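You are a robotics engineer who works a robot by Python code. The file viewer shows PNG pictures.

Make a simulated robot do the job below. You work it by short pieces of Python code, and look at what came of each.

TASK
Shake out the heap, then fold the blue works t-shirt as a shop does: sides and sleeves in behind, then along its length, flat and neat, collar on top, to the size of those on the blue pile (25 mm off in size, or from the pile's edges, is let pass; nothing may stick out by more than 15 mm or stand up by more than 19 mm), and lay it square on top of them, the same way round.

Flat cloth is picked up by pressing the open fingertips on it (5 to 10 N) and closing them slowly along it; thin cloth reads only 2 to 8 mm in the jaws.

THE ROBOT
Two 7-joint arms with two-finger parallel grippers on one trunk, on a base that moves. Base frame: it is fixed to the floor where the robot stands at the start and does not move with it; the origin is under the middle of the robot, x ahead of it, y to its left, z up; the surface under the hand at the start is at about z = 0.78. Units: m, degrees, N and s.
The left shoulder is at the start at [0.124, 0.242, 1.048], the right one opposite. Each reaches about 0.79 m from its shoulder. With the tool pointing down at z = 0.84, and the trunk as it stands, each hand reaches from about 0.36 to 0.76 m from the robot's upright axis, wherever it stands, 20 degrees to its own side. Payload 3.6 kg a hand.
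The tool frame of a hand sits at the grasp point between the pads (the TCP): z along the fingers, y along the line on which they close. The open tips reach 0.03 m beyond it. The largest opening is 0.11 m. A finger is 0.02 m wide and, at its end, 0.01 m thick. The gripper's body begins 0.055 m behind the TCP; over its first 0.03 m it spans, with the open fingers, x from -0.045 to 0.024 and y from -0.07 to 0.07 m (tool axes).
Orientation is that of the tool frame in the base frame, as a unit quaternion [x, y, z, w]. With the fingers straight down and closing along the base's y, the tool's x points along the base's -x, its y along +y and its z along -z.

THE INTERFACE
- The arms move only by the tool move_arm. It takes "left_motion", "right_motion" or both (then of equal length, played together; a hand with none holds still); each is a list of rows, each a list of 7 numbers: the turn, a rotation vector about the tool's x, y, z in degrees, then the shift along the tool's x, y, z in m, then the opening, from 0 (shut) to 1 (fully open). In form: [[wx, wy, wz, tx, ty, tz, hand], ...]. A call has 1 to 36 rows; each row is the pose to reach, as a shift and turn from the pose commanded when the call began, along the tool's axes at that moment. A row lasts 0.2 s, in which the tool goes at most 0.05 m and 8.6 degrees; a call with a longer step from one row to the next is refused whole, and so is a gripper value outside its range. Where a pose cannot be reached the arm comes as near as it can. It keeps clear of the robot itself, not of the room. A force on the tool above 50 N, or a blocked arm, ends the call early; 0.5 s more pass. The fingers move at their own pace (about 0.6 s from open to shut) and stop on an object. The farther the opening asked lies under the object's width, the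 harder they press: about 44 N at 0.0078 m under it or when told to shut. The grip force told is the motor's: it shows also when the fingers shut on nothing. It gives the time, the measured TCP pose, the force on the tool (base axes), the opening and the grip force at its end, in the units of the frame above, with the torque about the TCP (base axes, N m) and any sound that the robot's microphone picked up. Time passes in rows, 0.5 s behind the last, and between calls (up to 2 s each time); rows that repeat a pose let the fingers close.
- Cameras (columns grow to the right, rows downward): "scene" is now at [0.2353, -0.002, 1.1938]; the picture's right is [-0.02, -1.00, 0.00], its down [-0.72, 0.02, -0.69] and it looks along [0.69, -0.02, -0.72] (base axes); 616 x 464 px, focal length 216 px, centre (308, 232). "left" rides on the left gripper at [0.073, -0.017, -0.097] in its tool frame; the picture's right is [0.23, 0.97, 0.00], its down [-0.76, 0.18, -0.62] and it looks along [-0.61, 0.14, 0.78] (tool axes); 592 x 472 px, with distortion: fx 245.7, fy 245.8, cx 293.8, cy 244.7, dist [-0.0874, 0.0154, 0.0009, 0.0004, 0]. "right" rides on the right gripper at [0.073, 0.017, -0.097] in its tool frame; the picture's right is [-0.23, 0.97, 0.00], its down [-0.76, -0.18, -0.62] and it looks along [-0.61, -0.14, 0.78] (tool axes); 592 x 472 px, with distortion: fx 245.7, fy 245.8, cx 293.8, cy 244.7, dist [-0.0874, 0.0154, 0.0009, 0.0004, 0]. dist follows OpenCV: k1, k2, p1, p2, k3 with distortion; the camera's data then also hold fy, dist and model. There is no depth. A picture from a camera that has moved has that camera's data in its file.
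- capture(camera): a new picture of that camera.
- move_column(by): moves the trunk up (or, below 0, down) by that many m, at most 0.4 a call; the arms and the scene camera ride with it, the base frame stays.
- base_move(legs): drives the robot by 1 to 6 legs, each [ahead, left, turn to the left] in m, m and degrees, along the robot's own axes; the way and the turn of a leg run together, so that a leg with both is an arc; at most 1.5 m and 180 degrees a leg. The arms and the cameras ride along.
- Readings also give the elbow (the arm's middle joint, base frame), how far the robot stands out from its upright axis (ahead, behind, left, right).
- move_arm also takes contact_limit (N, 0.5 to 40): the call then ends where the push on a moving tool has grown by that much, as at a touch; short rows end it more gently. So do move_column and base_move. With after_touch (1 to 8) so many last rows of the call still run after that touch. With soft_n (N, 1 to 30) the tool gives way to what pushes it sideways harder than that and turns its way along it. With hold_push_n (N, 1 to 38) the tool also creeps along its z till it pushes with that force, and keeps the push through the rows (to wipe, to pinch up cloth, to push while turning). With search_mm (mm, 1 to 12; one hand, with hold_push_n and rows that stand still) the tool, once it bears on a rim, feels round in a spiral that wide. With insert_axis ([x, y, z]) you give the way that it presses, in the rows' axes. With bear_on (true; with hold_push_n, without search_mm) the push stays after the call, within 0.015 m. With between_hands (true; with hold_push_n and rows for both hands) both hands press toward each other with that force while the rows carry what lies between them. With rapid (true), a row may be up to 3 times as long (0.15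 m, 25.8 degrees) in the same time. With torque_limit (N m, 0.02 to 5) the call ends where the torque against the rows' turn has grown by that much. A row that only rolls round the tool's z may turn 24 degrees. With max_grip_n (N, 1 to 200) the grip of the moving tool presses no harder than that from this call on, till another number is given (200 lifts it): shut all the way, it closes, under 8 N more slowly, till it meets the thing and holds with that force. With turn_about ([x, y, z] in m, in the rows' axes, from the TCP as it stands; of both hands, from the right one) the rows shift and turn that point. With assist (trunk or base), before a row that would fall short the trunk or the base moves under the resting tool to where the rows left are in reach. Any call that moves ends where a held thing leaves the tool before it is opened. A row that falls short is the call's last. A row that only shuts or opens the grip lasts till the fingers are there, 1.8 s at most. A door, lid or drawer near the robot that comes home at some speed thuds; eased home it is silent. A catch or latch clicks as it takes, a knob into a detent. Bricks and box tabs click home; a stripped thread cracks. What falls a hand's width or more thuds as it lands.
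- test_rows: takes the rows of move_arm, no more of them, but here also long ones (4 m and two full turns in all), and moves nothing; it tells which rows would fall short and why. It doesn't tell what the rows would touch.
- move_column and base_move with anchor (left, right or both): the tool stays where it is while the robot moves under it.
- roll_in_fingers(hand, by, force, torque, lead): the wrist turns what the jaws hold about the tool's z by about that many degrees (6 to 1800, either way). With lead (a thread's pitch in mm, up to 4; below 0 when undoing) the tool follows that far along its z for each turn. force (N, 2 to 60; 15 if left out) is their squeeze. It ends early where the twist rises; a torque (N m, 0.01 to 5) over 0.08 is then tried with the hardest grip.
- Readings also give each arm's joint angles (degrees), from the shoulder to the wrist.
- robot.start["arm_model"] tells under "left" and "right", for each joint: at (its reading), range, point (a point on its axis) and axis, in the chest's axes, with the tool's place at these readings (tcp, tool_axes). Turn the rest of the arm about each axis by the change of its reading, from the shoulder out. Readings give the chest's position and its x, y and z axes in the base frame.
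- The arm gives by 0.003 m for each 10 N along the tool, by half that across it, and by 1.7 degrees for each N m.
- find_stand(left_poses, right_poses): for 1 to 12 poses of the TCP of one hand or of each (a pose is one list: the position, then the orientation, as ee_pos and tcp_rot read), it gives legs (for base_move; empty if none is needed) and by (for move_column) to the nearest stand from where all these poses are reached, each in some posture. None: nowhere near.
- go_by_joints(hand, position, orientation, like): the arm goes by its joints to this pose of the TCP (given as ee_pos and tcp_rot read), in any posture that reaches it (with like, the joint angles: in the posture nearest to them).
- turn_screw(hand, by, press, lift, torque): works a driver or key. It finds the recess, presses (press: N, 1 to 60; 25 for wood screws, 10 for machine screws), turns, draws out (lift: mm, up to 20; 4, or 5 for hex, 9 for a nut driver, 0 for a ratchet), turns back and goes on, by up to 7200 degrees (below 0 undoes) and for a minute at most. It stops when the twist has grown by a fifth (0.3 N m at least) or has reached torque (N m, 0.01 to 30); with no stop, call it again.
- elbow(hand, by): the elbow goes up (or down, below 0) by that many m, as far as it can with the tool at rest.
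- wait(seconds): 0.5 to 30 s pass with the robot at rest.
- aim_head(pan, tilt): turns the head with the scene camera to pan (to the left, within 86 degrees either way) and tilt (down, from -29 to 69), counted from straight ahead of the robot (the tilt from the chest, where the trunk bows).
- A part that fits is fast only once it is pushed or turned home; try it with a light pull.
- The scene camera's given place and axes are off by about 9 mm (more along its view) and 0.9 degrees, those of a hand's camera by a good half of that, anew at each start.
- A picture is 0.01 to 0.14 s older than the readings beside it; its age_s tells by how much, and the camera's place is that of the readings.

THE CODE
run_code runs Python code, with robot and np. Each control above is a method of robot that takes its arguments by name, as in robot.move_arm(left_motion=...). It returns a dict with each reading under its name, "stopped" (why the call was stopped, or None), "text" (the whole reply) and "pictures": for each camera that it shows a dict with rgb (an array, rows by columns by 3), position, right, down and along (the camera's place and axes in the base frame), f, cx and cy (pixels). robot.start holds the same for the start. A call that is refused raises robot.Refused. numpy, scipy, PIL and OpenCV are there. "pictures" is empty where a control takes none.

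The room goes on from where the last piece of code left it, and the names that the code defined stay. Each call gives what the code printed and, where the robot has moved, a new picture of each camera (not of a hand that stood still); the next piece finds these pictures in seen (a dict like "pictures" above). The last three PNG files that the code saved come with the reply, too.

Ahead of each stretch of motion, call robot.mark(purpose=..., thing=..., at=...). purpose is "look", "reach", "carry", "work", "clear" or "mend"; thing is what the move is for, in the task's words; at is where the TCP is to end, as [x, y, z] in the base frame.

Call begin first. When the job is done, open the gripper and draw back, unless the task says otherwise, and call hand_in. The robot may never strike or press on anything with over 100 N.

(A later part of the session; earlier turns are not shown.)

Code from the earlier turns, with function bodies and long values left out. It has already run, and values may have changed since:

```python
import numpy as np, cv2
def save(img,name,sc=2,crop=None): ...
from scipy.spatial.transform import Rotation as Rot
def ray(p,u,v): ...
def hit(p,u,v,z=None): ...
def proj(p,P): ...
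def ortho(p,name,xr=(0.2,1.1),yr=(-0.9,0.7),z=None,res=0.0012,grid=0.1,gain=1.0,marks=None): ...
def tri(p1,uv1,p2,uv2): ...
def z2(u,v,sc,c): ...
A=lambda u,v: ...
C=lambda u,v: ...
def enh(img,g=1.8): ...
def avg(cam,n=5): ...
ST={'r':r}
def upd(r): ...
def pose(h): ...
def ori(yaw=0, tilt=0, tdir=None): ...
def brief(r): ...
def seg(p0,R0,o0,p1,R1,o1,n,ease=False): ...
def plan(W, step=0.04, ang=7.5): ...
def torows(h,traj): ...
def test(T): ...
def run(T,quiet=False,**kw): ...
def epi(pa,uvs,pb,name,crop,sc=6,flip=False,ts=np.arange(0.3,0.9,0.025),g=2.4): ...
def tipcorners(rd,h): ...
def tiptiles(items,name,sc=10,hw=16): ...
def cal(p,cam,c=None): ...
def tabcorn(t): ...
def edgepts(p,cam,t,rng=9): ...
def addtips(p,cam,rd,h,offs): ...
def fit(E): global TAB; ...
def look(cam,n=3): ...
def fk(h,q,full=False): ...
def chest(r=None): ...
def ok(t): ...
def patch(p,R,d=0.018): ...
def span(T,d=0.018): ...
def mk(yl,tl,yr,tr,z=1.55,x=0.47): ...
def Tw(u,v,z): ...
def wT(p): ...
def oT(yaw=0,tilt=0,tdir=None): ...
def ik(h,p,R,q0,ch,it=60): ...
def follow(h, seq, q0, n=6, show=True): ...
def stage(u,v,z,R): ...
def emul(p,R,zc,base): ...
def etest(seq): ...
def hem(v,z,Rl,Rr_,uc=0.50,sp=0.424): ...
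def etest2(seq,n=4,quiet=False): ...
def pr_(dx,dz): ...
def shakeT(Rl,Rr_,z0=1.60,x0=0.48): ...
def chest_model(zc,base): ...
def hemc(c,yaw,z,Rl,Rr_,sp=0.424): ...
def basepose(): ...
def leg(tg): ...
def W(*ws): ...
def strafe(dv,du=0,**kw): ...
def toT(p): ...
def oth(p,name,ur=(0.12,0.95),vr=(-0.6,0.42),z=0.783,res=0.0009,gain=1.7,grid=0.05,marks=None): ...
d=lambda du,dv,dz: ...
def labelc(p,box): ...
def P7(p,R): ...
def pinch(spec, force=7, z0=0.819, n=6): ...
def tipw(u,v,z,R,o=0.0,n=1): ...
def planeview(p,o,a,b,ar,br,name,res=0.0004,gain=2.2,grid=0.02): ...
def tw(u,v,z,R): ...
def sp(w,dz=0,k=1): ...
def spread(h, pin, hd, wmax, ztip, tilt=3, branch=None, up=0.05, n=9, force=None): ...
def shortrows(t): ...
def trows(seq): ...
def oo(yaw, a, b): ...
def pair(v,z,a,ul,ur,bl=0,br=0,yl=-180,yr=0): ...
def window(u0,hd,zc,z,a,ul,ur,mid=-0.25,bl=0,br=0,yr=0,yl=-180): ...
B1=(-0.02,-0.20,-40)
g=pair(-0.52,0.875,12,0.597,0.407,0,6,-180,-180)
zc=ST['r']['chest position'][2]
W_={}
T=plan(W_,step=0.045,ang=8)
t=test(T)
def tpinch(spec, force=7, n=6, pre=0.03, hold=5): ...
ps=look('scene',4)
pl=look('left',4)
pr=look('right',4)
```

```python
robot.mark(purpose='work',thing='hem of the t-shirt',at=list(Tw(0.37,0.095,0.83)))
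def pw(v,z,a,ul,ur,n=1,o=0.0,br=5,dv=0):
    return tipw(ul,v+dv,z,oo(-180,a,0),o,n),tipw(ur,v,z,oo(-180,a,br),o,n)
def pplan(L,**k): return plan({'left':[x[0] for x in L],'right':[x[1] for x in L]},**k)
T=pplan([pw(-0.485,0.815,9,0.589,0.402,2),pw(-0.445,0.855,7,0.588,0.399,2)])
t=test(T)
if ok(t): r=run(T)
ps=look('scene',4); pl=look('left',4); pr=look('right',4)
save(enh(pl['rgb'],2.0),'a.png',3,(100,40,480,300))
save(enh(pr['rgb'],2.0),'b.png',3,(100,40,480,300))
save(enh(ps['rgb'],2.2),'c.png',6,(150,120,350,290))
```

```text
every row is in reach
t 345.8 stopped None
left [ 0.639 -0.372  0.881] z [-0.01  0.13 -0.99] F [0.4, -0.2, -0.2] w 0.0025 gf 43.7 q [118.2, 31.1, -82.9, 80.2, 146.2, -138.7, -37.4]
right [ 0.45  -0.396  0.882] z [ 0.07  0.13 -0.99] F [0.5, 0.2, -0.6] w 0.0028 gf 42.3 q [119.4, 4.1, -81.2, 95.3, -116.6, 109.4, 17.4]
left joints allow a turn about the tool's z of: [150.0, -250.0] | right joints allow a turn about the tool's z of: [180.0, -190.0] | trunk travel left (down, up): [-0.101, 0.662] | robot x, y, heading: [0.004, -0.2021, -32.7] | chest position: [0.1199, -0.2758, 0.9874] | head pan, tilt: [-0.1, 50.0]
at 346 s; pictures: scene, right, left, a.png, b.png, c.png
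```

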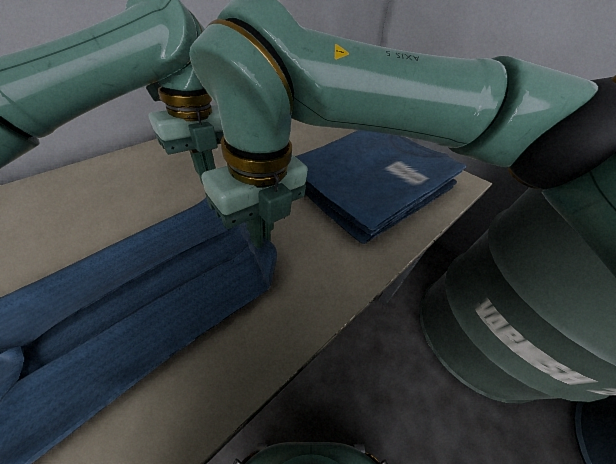

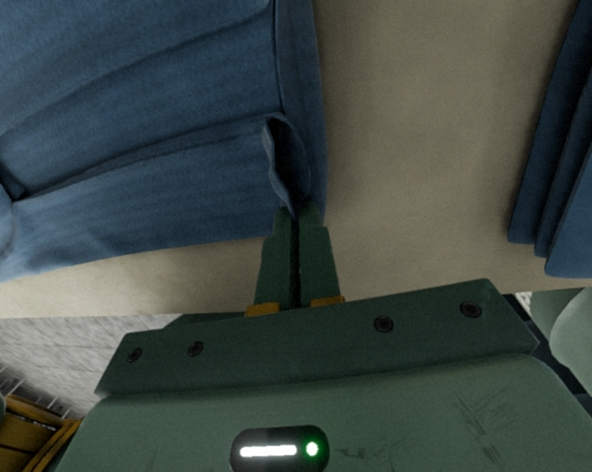

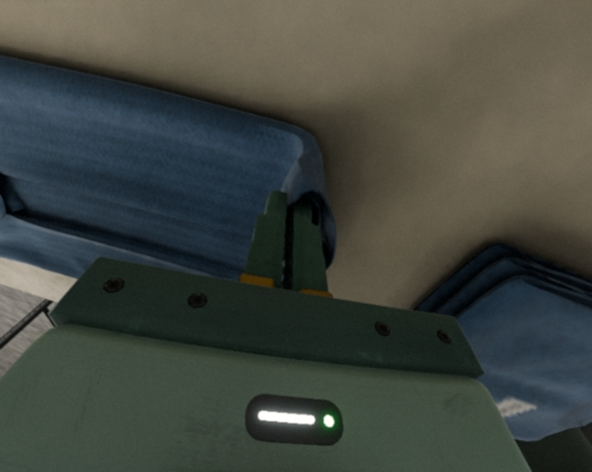

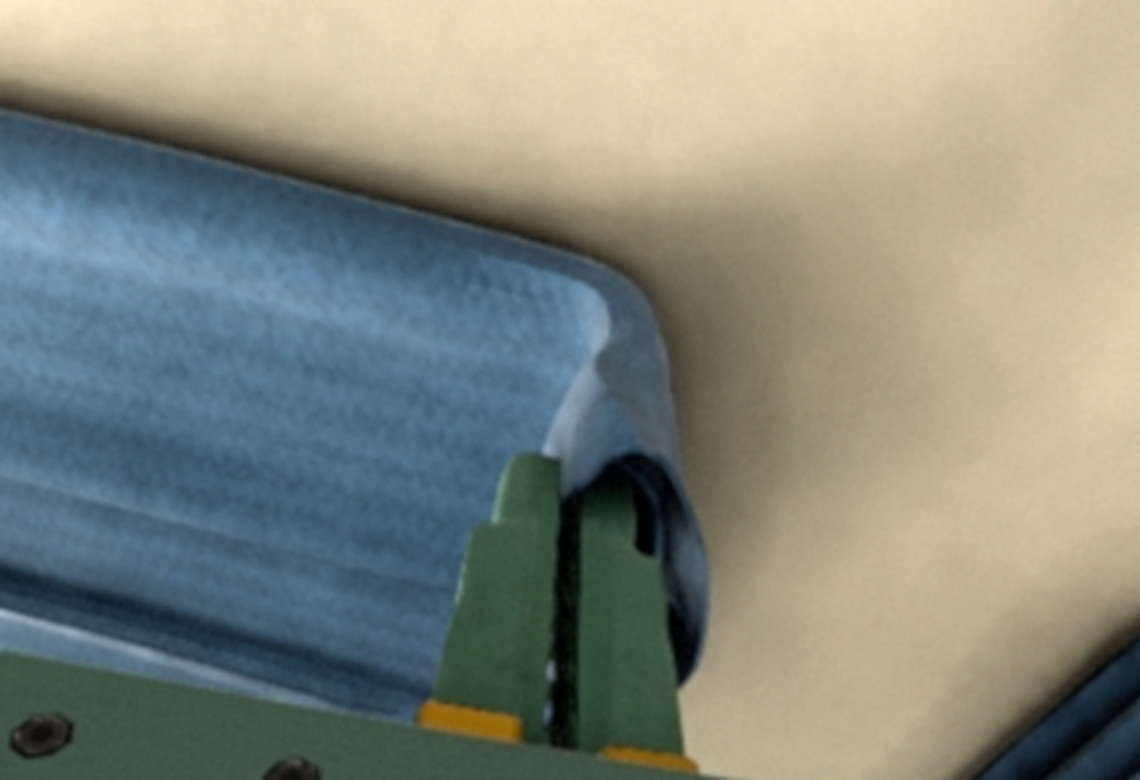

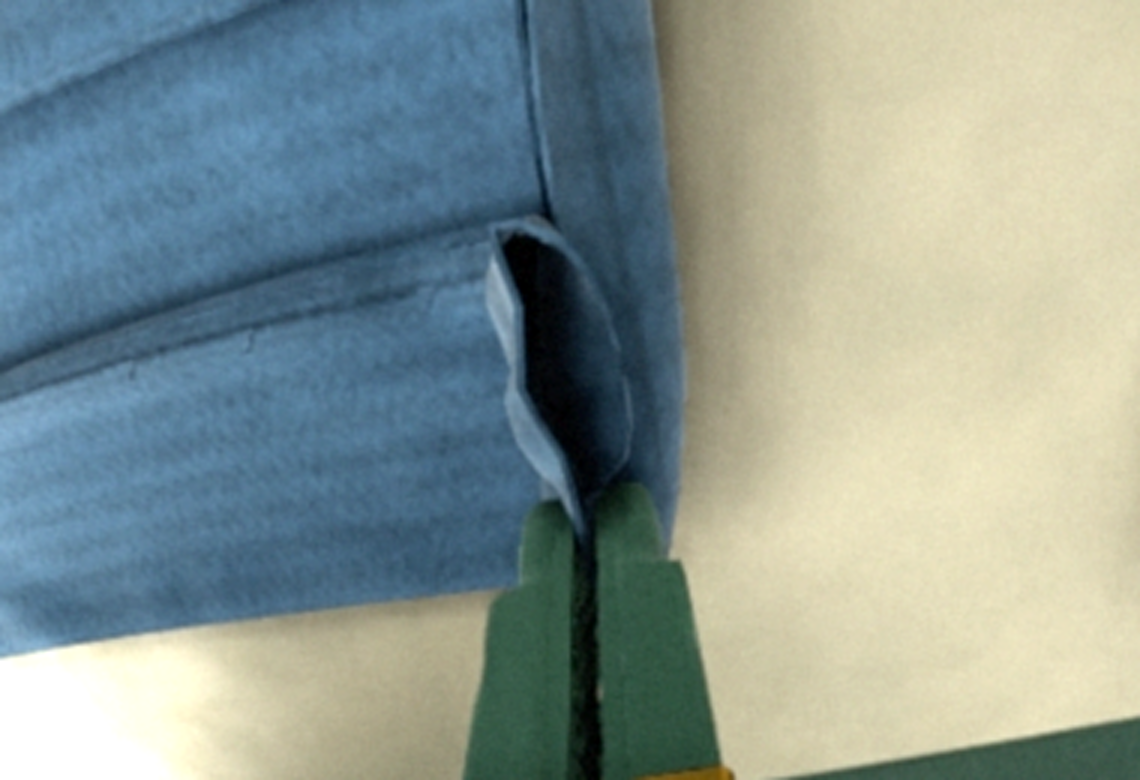

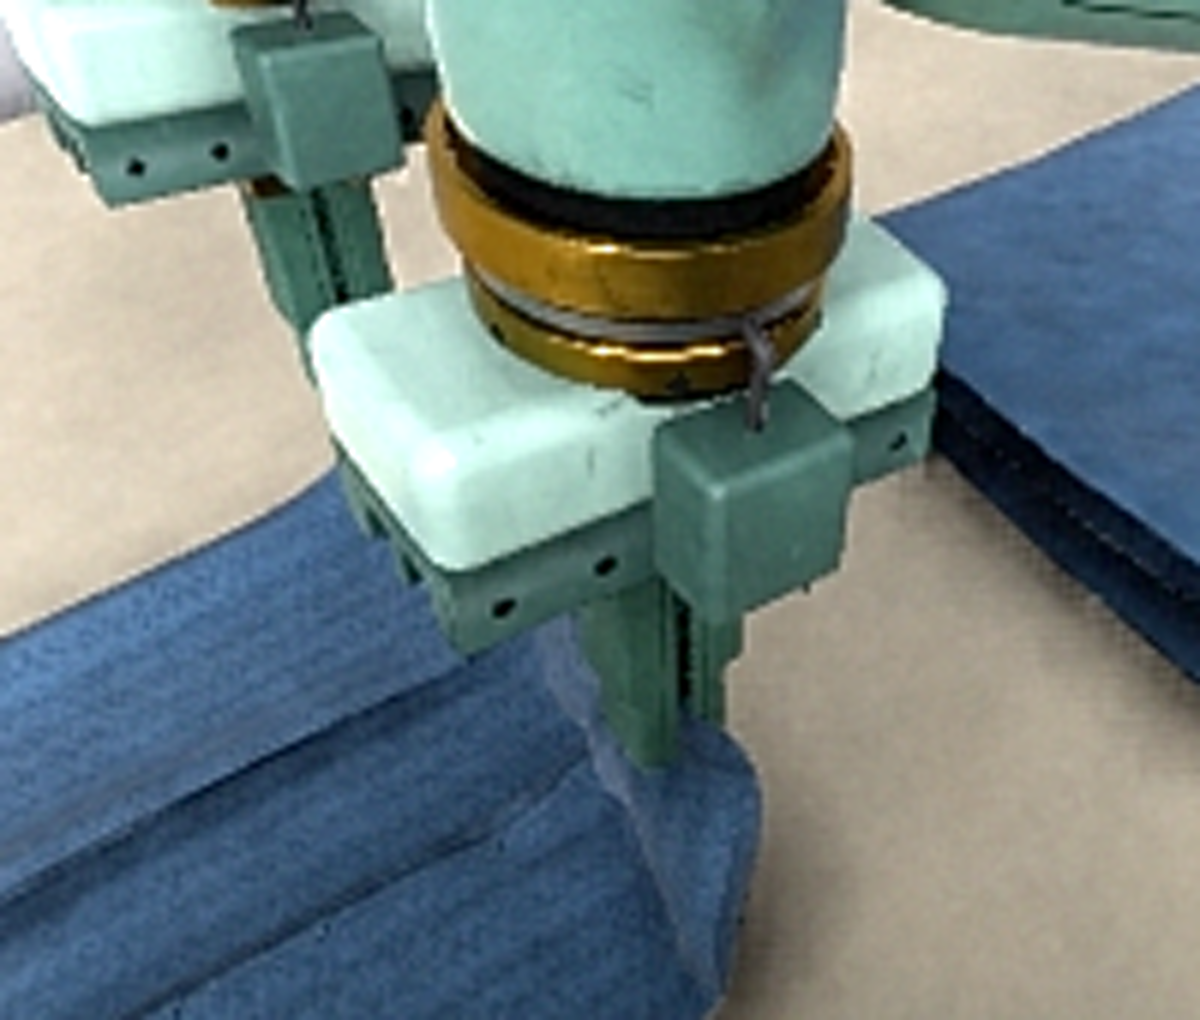

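```python
T=pplan([pw(-0.39,0.885,3,0.585,0.396,2),pw(-0.30,0.895,-2,0.580,0.391,3)],step=0.035)
t=test(T)
if ok(t): r=run(T)
ps=look('scene',4); pl=look('left',4); pr=look('right',4)
save(enh(pl['rgb'],2.0),'a.png',3,(100,20,540,300))
save(enh(pr['rgb'],2.0),'b.png',3,(100,0,540,300))
```

```text
every row is in reach
t 347.6 stopped None
left [ 0.613 -0.225  0.926] z [ 0.   -0.03 -1.  ] F [0.6, -0.4, 0.2] w 0.0025 gf 43.5 q [122.5, 62.0, -77.4, 109.3, 153.1, -135.7, -39.2]
right [ 0.422 -0.248  0.924] z [ 0.09 -0.03 -1.  ] F [0.5, 0.0, -0.5] w 0.0028 gf 43.0 q [132.4, -21.8, -79.8, 82.7, -116.0, 116.4, 27.6]
left joints allow a turn about the tool's z of: [150.0, -240.0] | right joints allow a turn about the tool's z of: [150.0, -200.0] | trunk travel left (down, up): [-0.101, 0.662] | robot x, y, heading: [0.004, -0.2021, -32.7] | chest position: [0.1196, -0.2758, 0.9875] | head pan, tilt: [-0.1, 50.0]
at 349 s; pictures: scene, right, left, a.png, b.png
```

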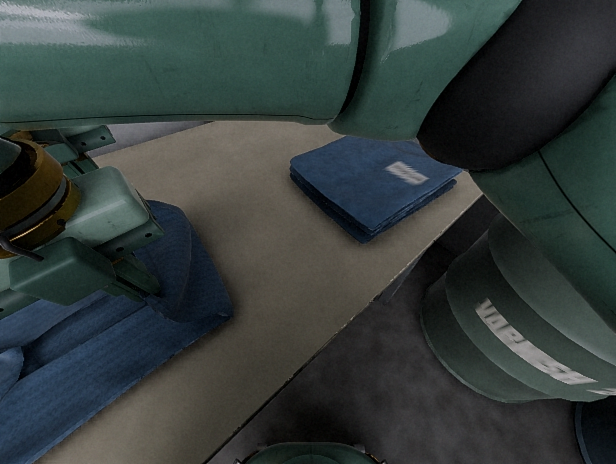

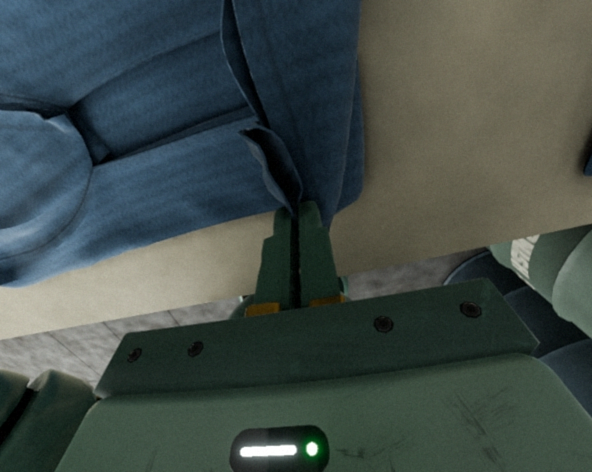

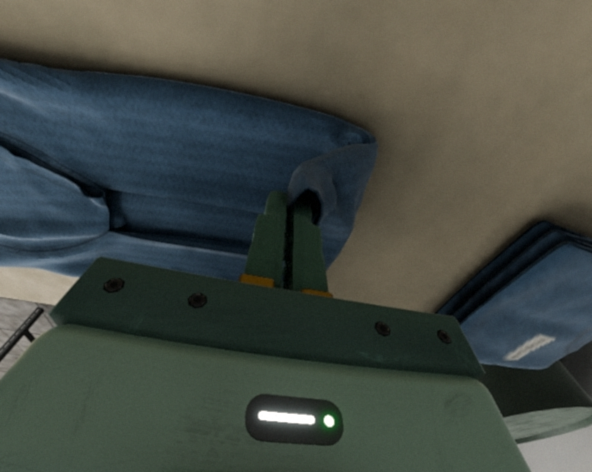

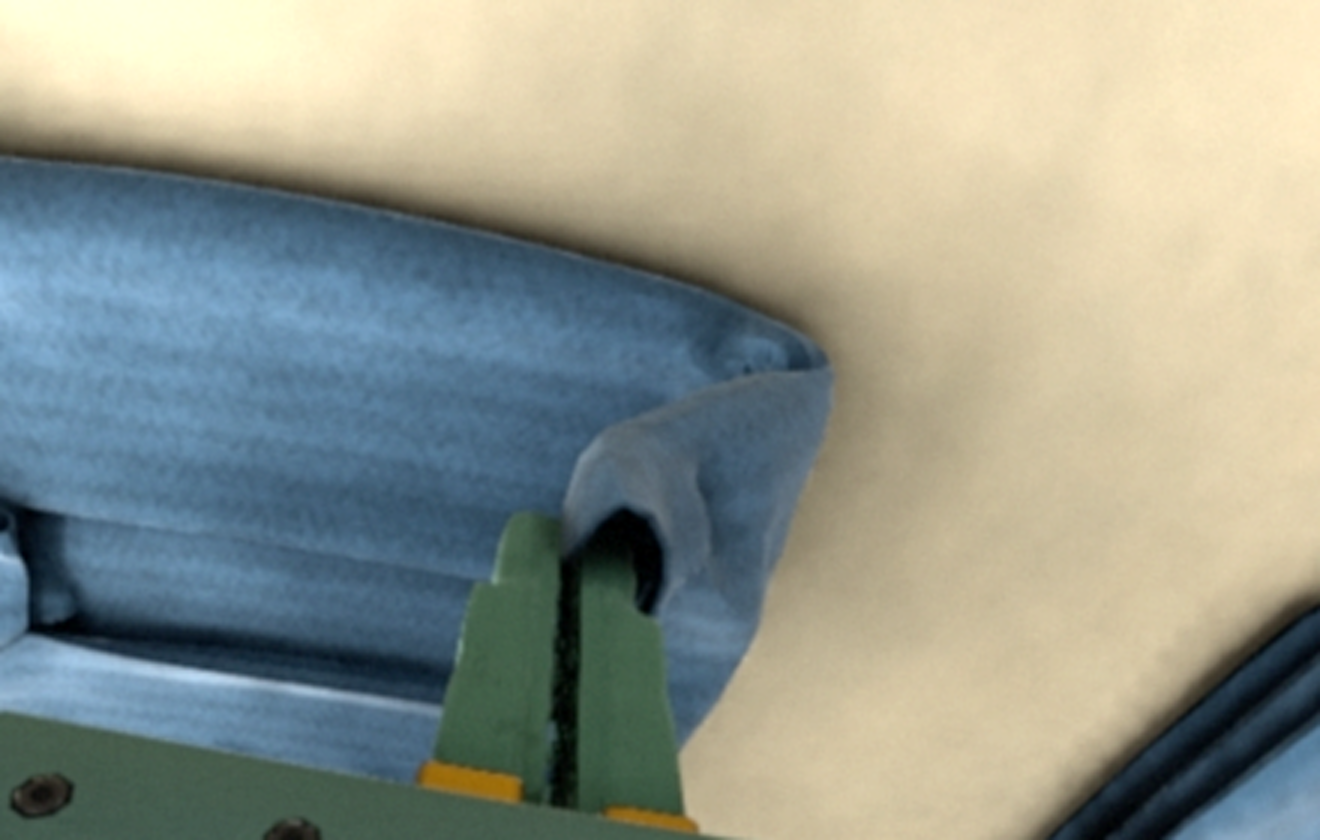

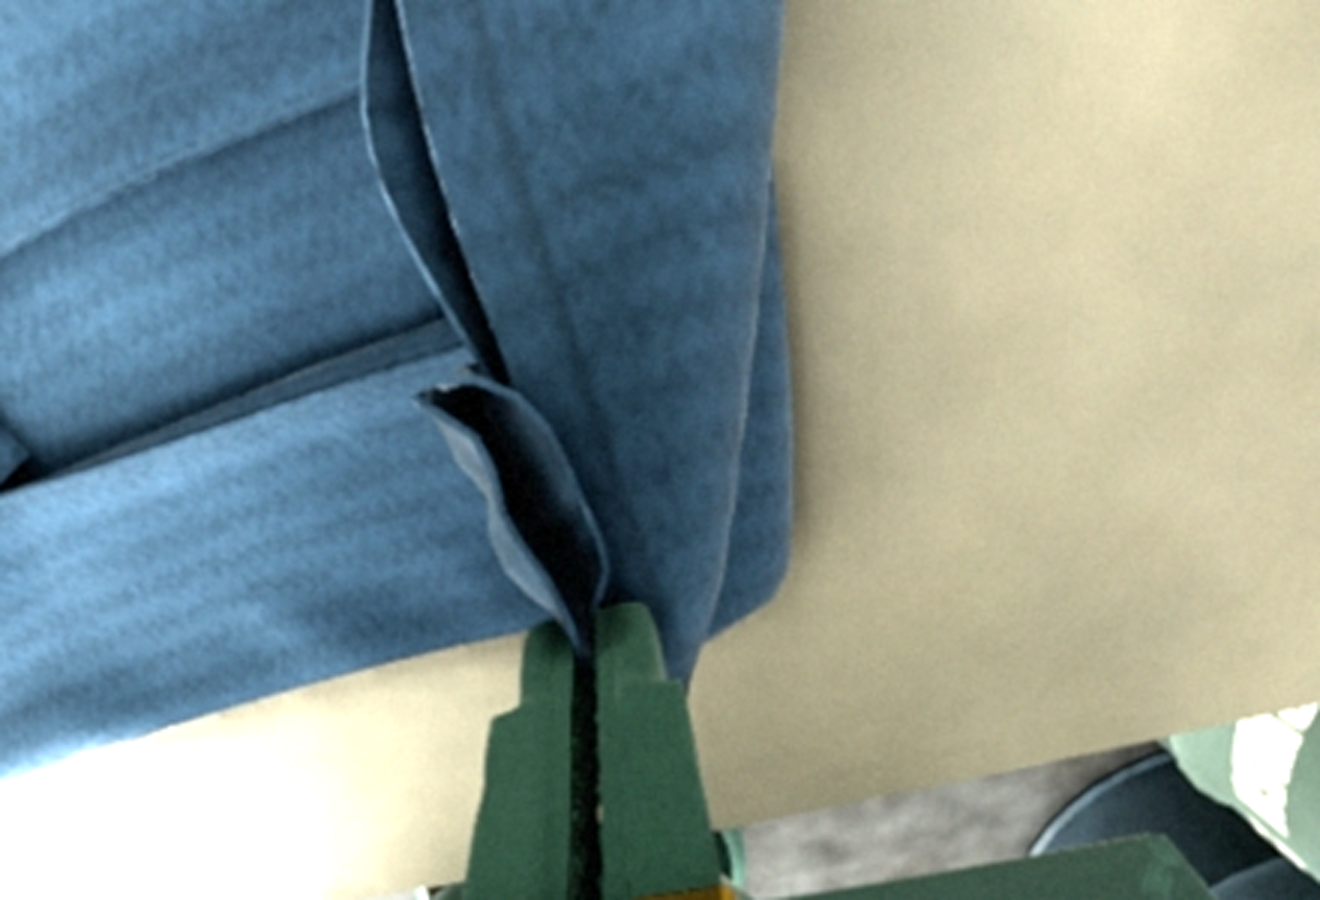

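```python
r=strafe(0.295,-0.014);brief(r)
print(basepose(),wT(pose('left')[0]),wT(pose('right')[0]))
if not r['stopped']:
    r=strafe(0.185,0.01,anchor='both');brief(r)
    print(basepose(),wT(pose('left')[0]),wT(pose('right')[0]))
ps=look('scene',4); pl=look('left',4); pr=look('right',4)
save(enh(pl['rgb'],2.0),'a.png',3,(100,20,540,300))
save(enh(pr['rgb'],2.0),'b.png',3,(100,0,540,300))
save(enh(ps['rgb'],2.2),'c.png',4,(100,100,420,340))
```

```text
t 351.3 stopped None
left [0.558 0.074 0.926] z [ 0.01 -0.03 -1.  ] F [0.3, -0.3, -0.6] w 0.0025 gf 43.6 q [122.5, 62.0, -77.4, 109.3, 153.2, -135.8, -39.2]
right [0.367 0.048 0.925] z [ 0.09 -0.03 -1.  ] F [0.3, 0.3, -0.5] w 0.0028 gf 42.3 q [132.3, -21.7, -79.7, 82.8, -116.0, 116.3, 27.7]
trunk travel left (down, up): [-0.101, 0.662] | robot x, y, heading: [-0.0478, 0.0905, -32.4] | chest position: [0.0651, 0.0174, 0.9874] | head pan, tilt: [-0.1, 50.0]
[-3.61429134e-02  9.57537457e-02 -3.95626137e+01] [0.56245046 0.00369926 0.9255    ] [0.3705303  0.00191506 0.9246    ]
t 356.0 stopped None
left [0.557 0.073 0.925] z [ 0.   -0.03 -1.  ] F [0.2, -0.1, -0.4] w 0.0025 gf 44.2 q [121.0, 28.6, -78.6, 79.4, 143.5, -132.4, -39.2]
right [0.367 0.048 0.924] z [ 0.09 -0.03 -1.  ] F [0.5, 0.0, -0.6] w 0.0028 gf 42.2 q [130.4, 7.6, -84.7, 98.2, -114.1, 114.3, 14.1]
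trunk travel left (down, up): [-0.101, 0.662] | robot x, y, heading: [-0.0674, 0.2787, -32.3] | chest position: [0.0509, 0.2018, 0.9875] | head pan, tilt: [-0.1, 50.0]
[-3.21240855e-02  2.84928926e-01 -3.94626137e+01] [0.56209045 0.00324057 0.9253    ] [0.36972407 0.00191559 0.9244    ]
at 356 s; pictures: scene, right, left, a.png, b.png, c.png
```

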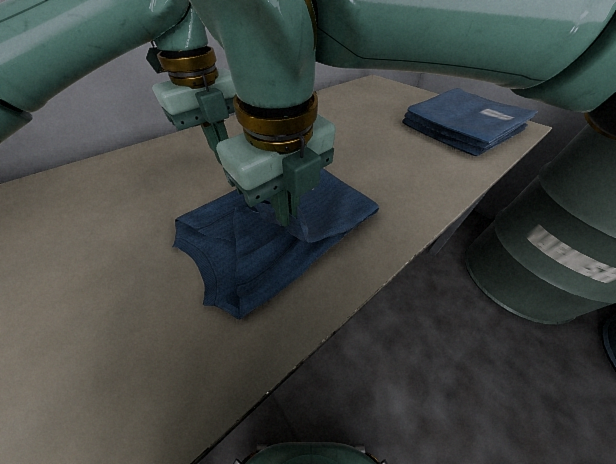

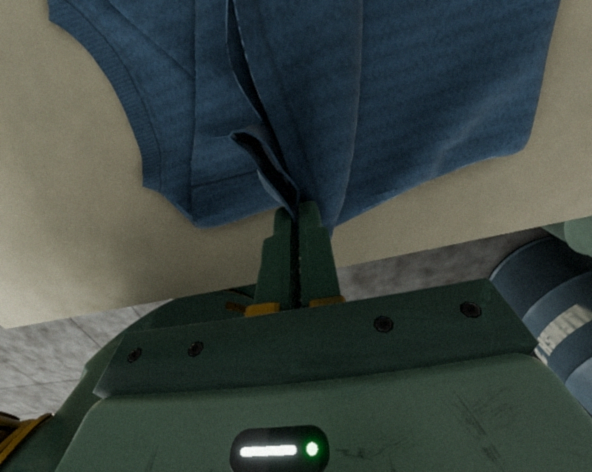

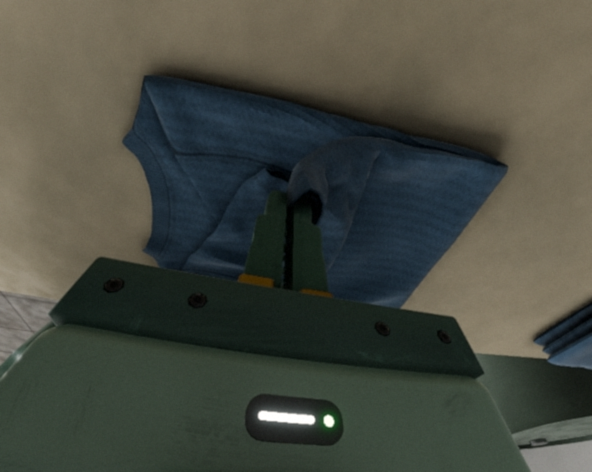

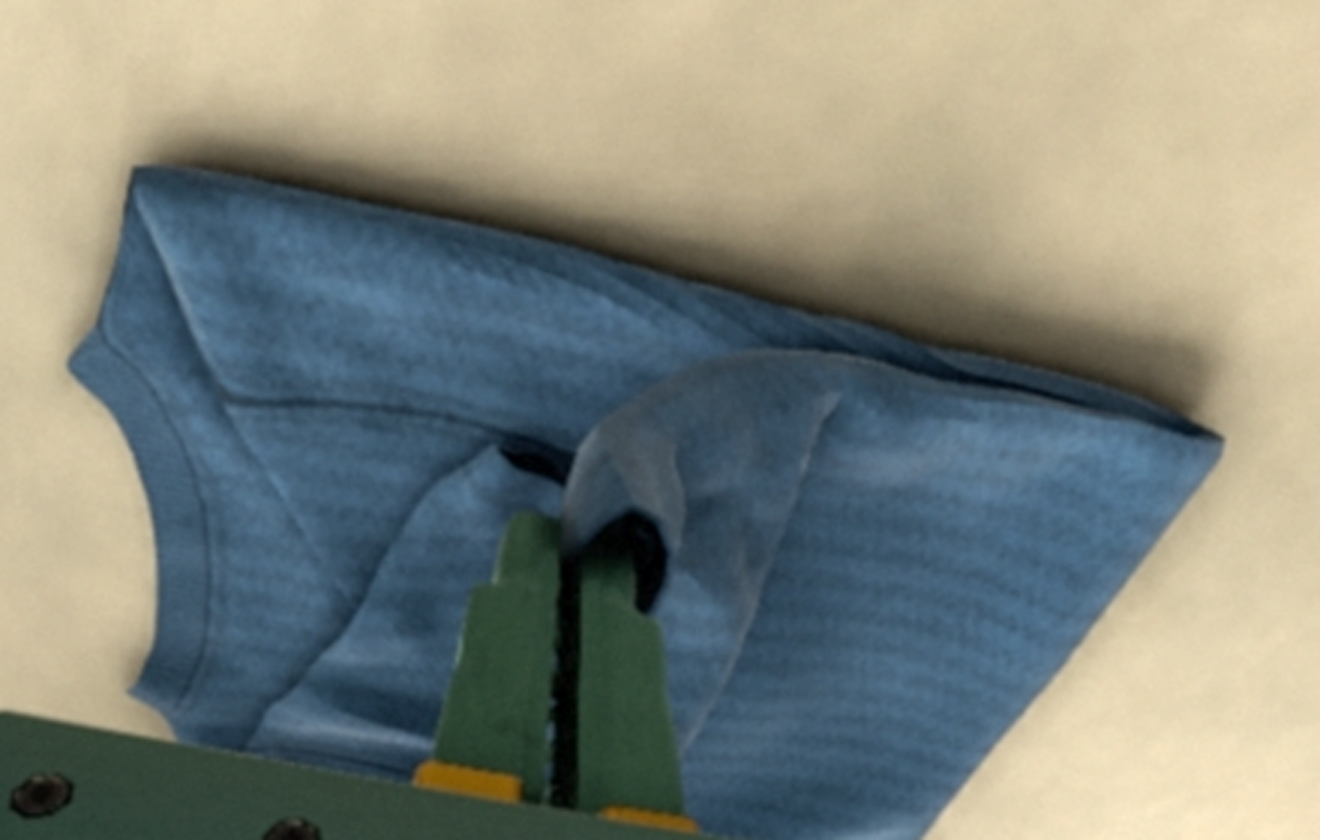

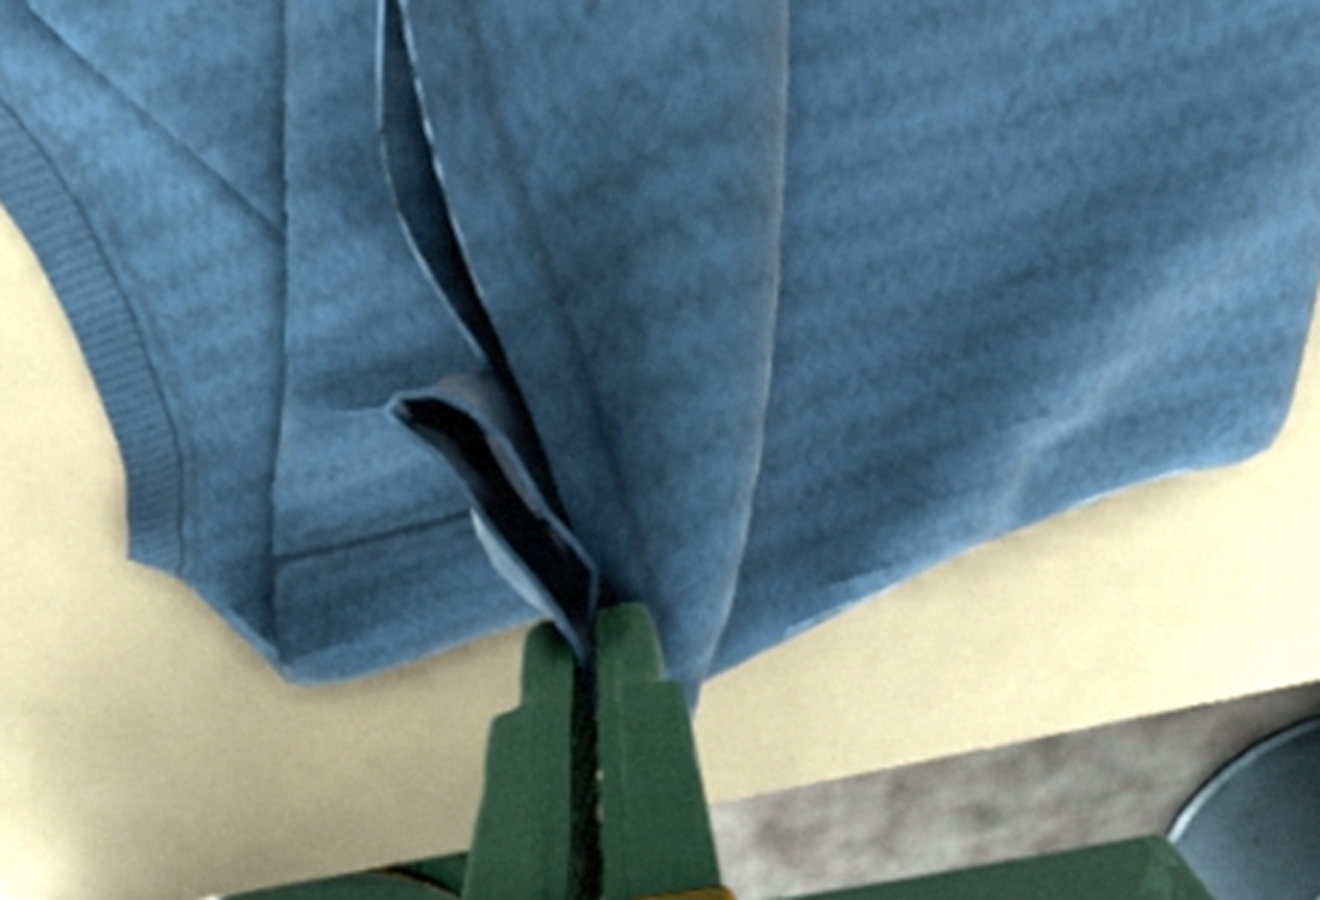

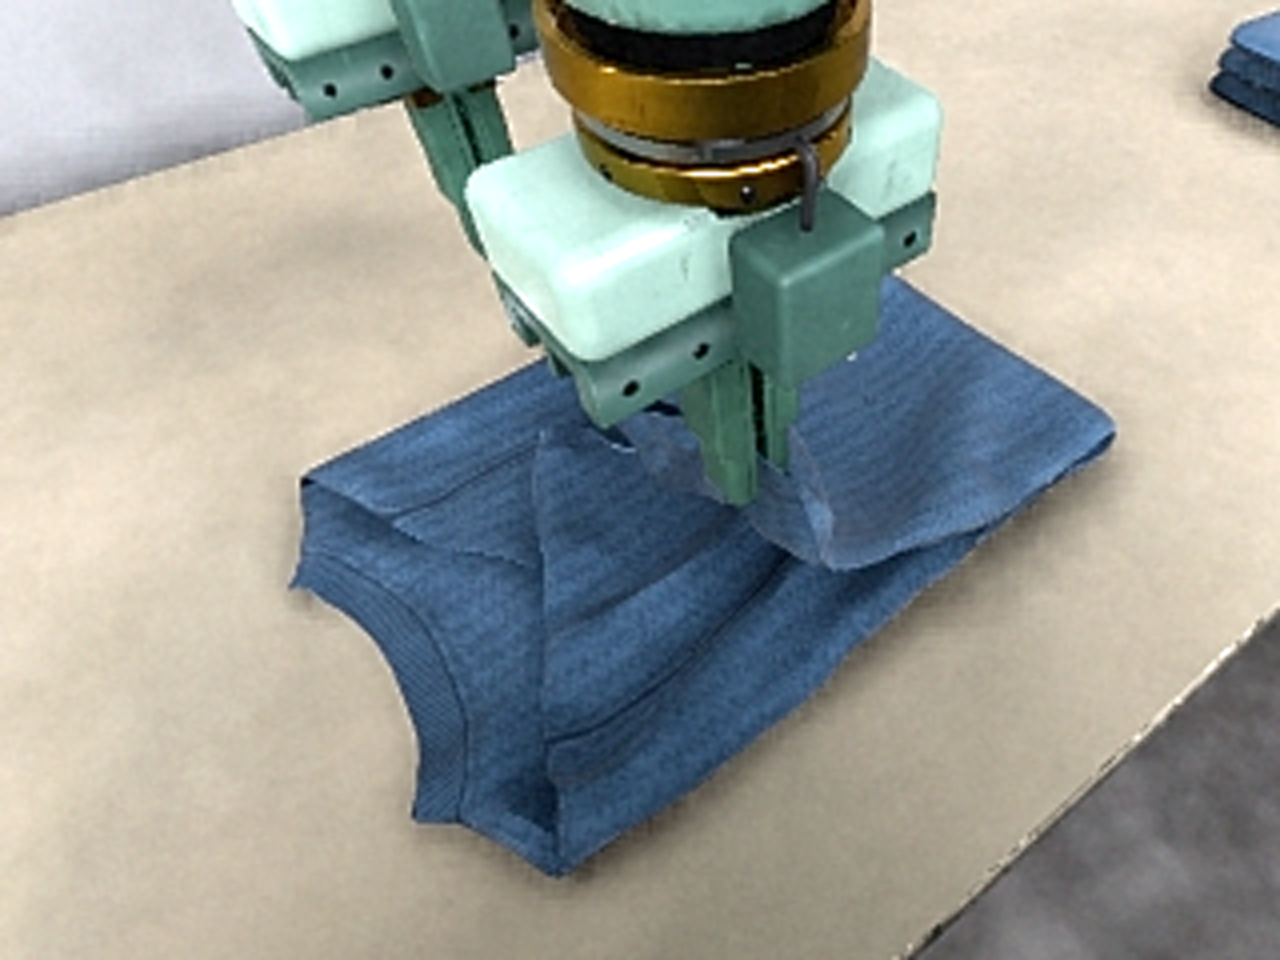

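```python
oth(pl,'a.png',ur=(0.30,0.66),vr=(-0.28,0.2),z=0.79,res=0.0004,gain=2.0,grid=0.02)
oth(pr,'b.png',ur=(0.28,0.56),vr=(-0.28,0.2),z=0.79,res=0.0004,gain=2.0,grid=0.02)
oth(ps,'c.png',ur=(0.28,0.66),vr=(-0.28,0.2),z=0.79,res=0.0004,gain=2.0,grid=0.02)
```

```text
at 356 s; pictures: a.png, b.png, c.png
```

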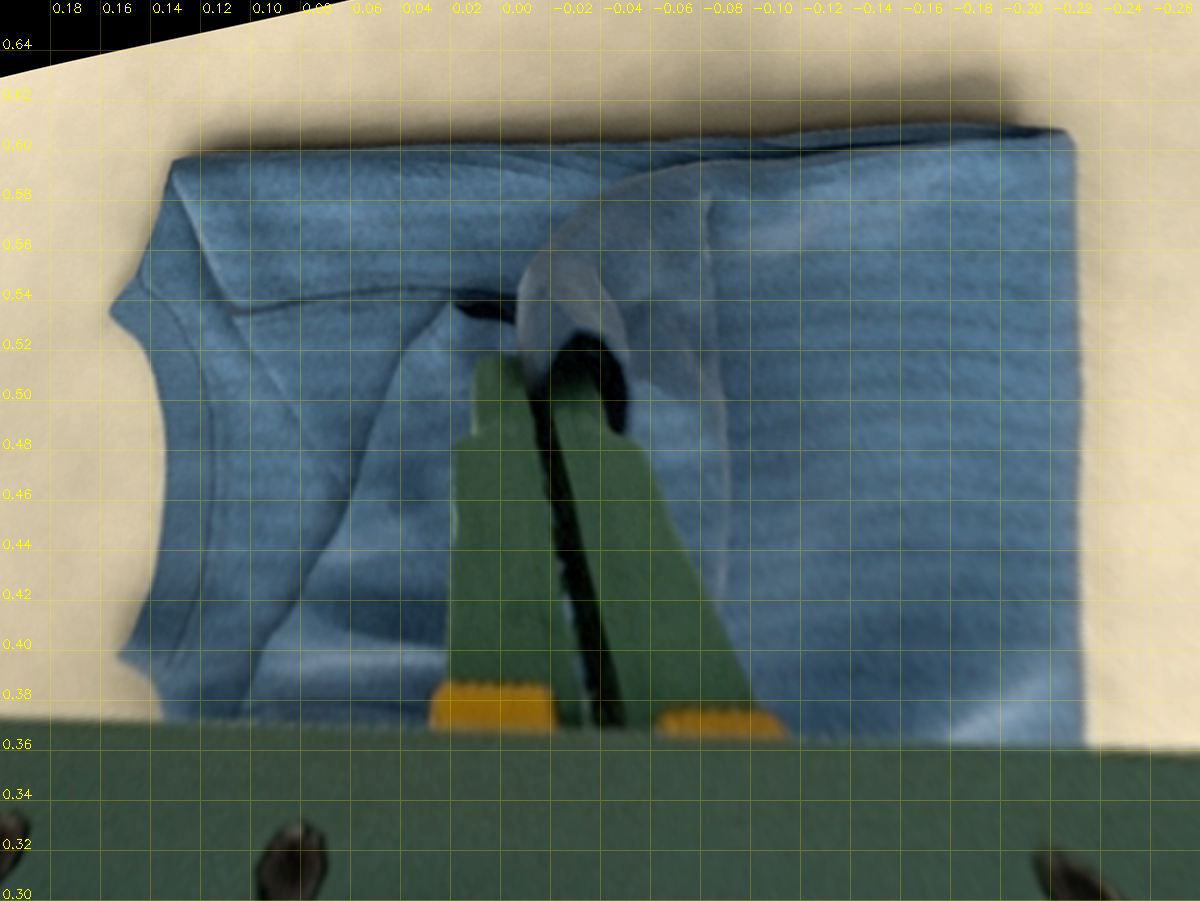

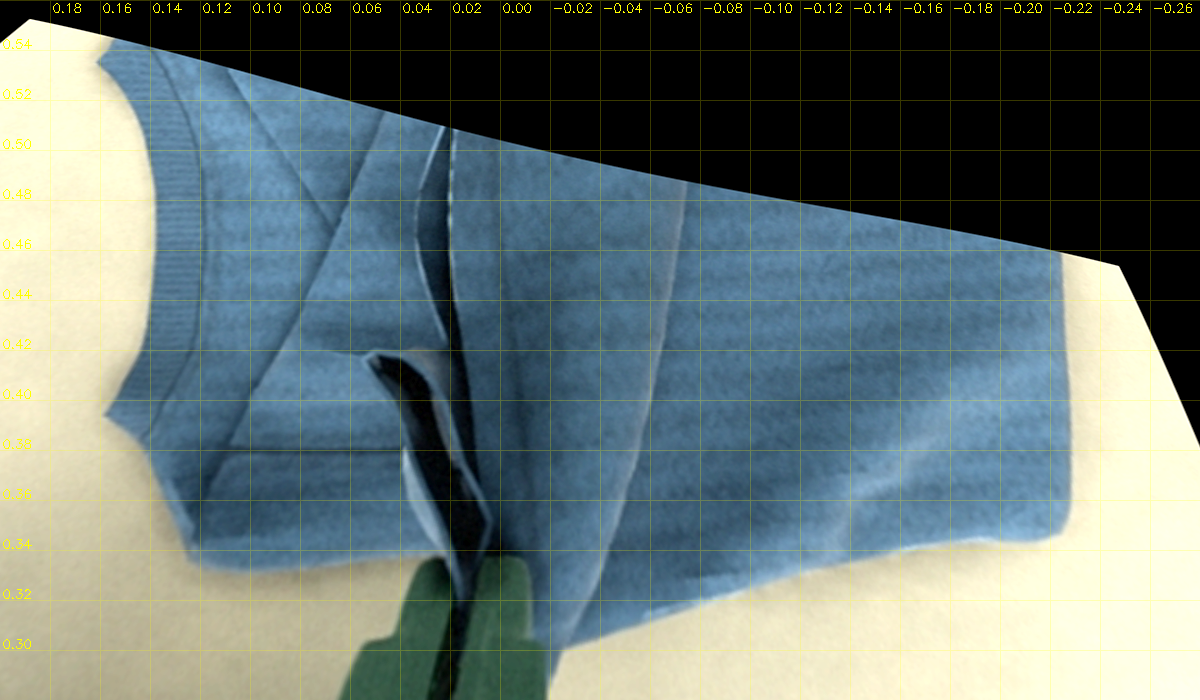

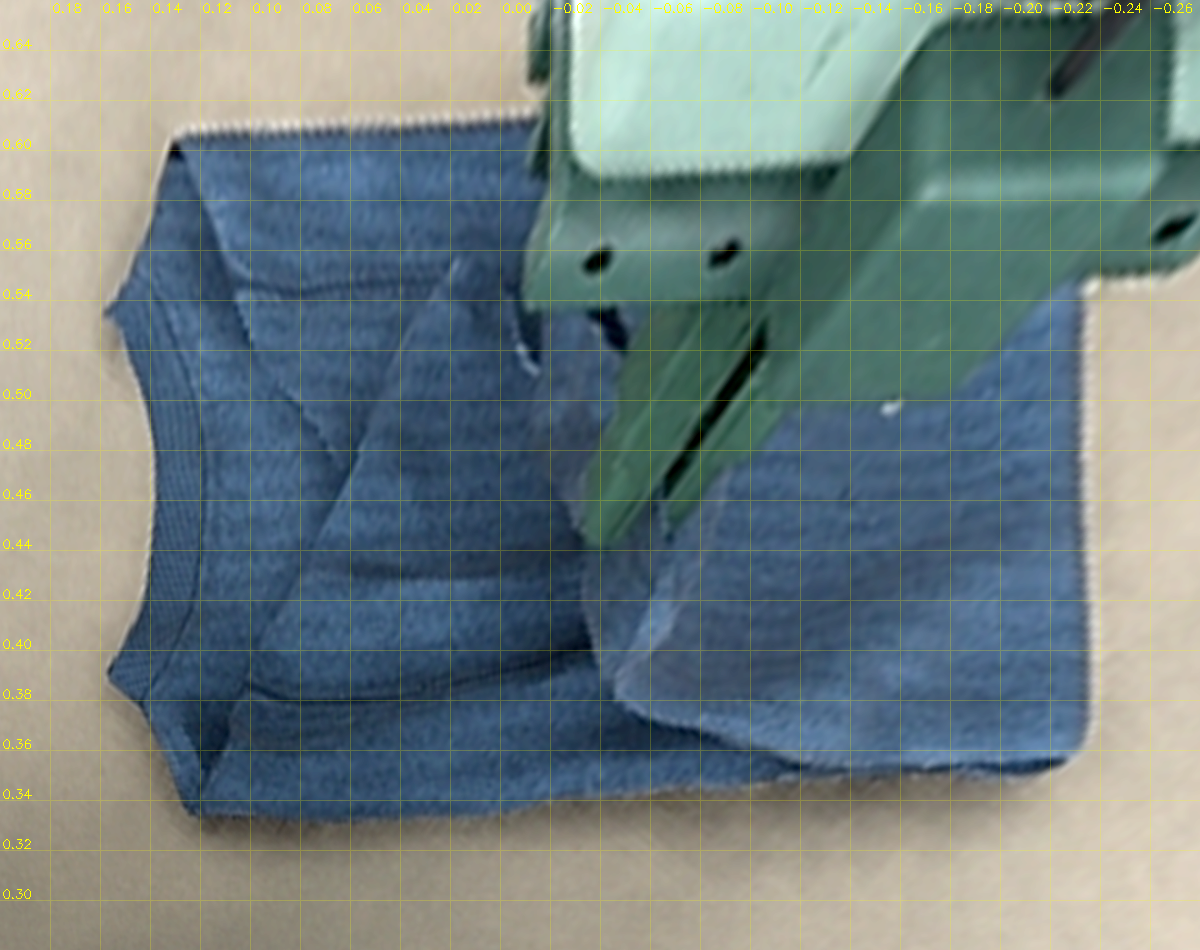

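```python
for a in (-26,-22,-18):
    T=pplan([pw(0.05,0.862,a*0.5,0.563,0.371,2,dv=0.004),pw(0.082,0.835,a*0.85,0.562,0.370,2,dv=0.006),pw(0.097,0.817,a,0.562,0.370,2,dv=0.007)],step=0.035)
    t=test(T)
    if ok(t): break
print(a)
if ok(t): r=run(T)
ps=look('scene',4); pl=look('left',4); pr=look('right',4)
oth(pl,'a.png',ur=(0.30,0.66),vr=(-0.28,0.2),z=0.8,res=0.0004,gain=2.0,grid=0.02)
oth(pr,'b.png',ur=(0.28,0.56),vr=(-0.28,0.2),z=0.8,res=0.0004,gain=2.0,grid=0.02)
save(enh(ps['rgb'],2.2),'c.png',5,(130,120,400,340))
```

```text
every row is in reach
-26
t 358.0 stopped None
left [0.543 0.187 0.844] z [ 0.06 -0.43 -0.9 ] F [0.4, -0.3, -0.1] w 0.0025 gf 44.2 q [89.2, 63.1, -55.3, 117.4, 116.5, -97.2, -60.1]
right [0.351 0.155 0.844] z [ 0.14 -0.42 -0.9 ] F [0.3, 0.1, -0.5] w 0.0028 gf 42.8 q [134.7, -21.6, -97.8, 91.8, -123.0, 119.3, 29.3]
left joints allow a turn about the tool's z of: [120.0, -240.0] | right joints allow a turn about the tool's z of: [160.0, -200.0] | trunk travel left (down, up): [-0.101, 0.662] | robot x, y, heading: [-0.0674, 0.2786, -32.3] | chest position: [0.0509, 0.2017, 0.9875] | head pan, tilt: [-0.1, 50.0]
at 358 s; pictures: scene, right, left, a.png, b.png, c.png
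```

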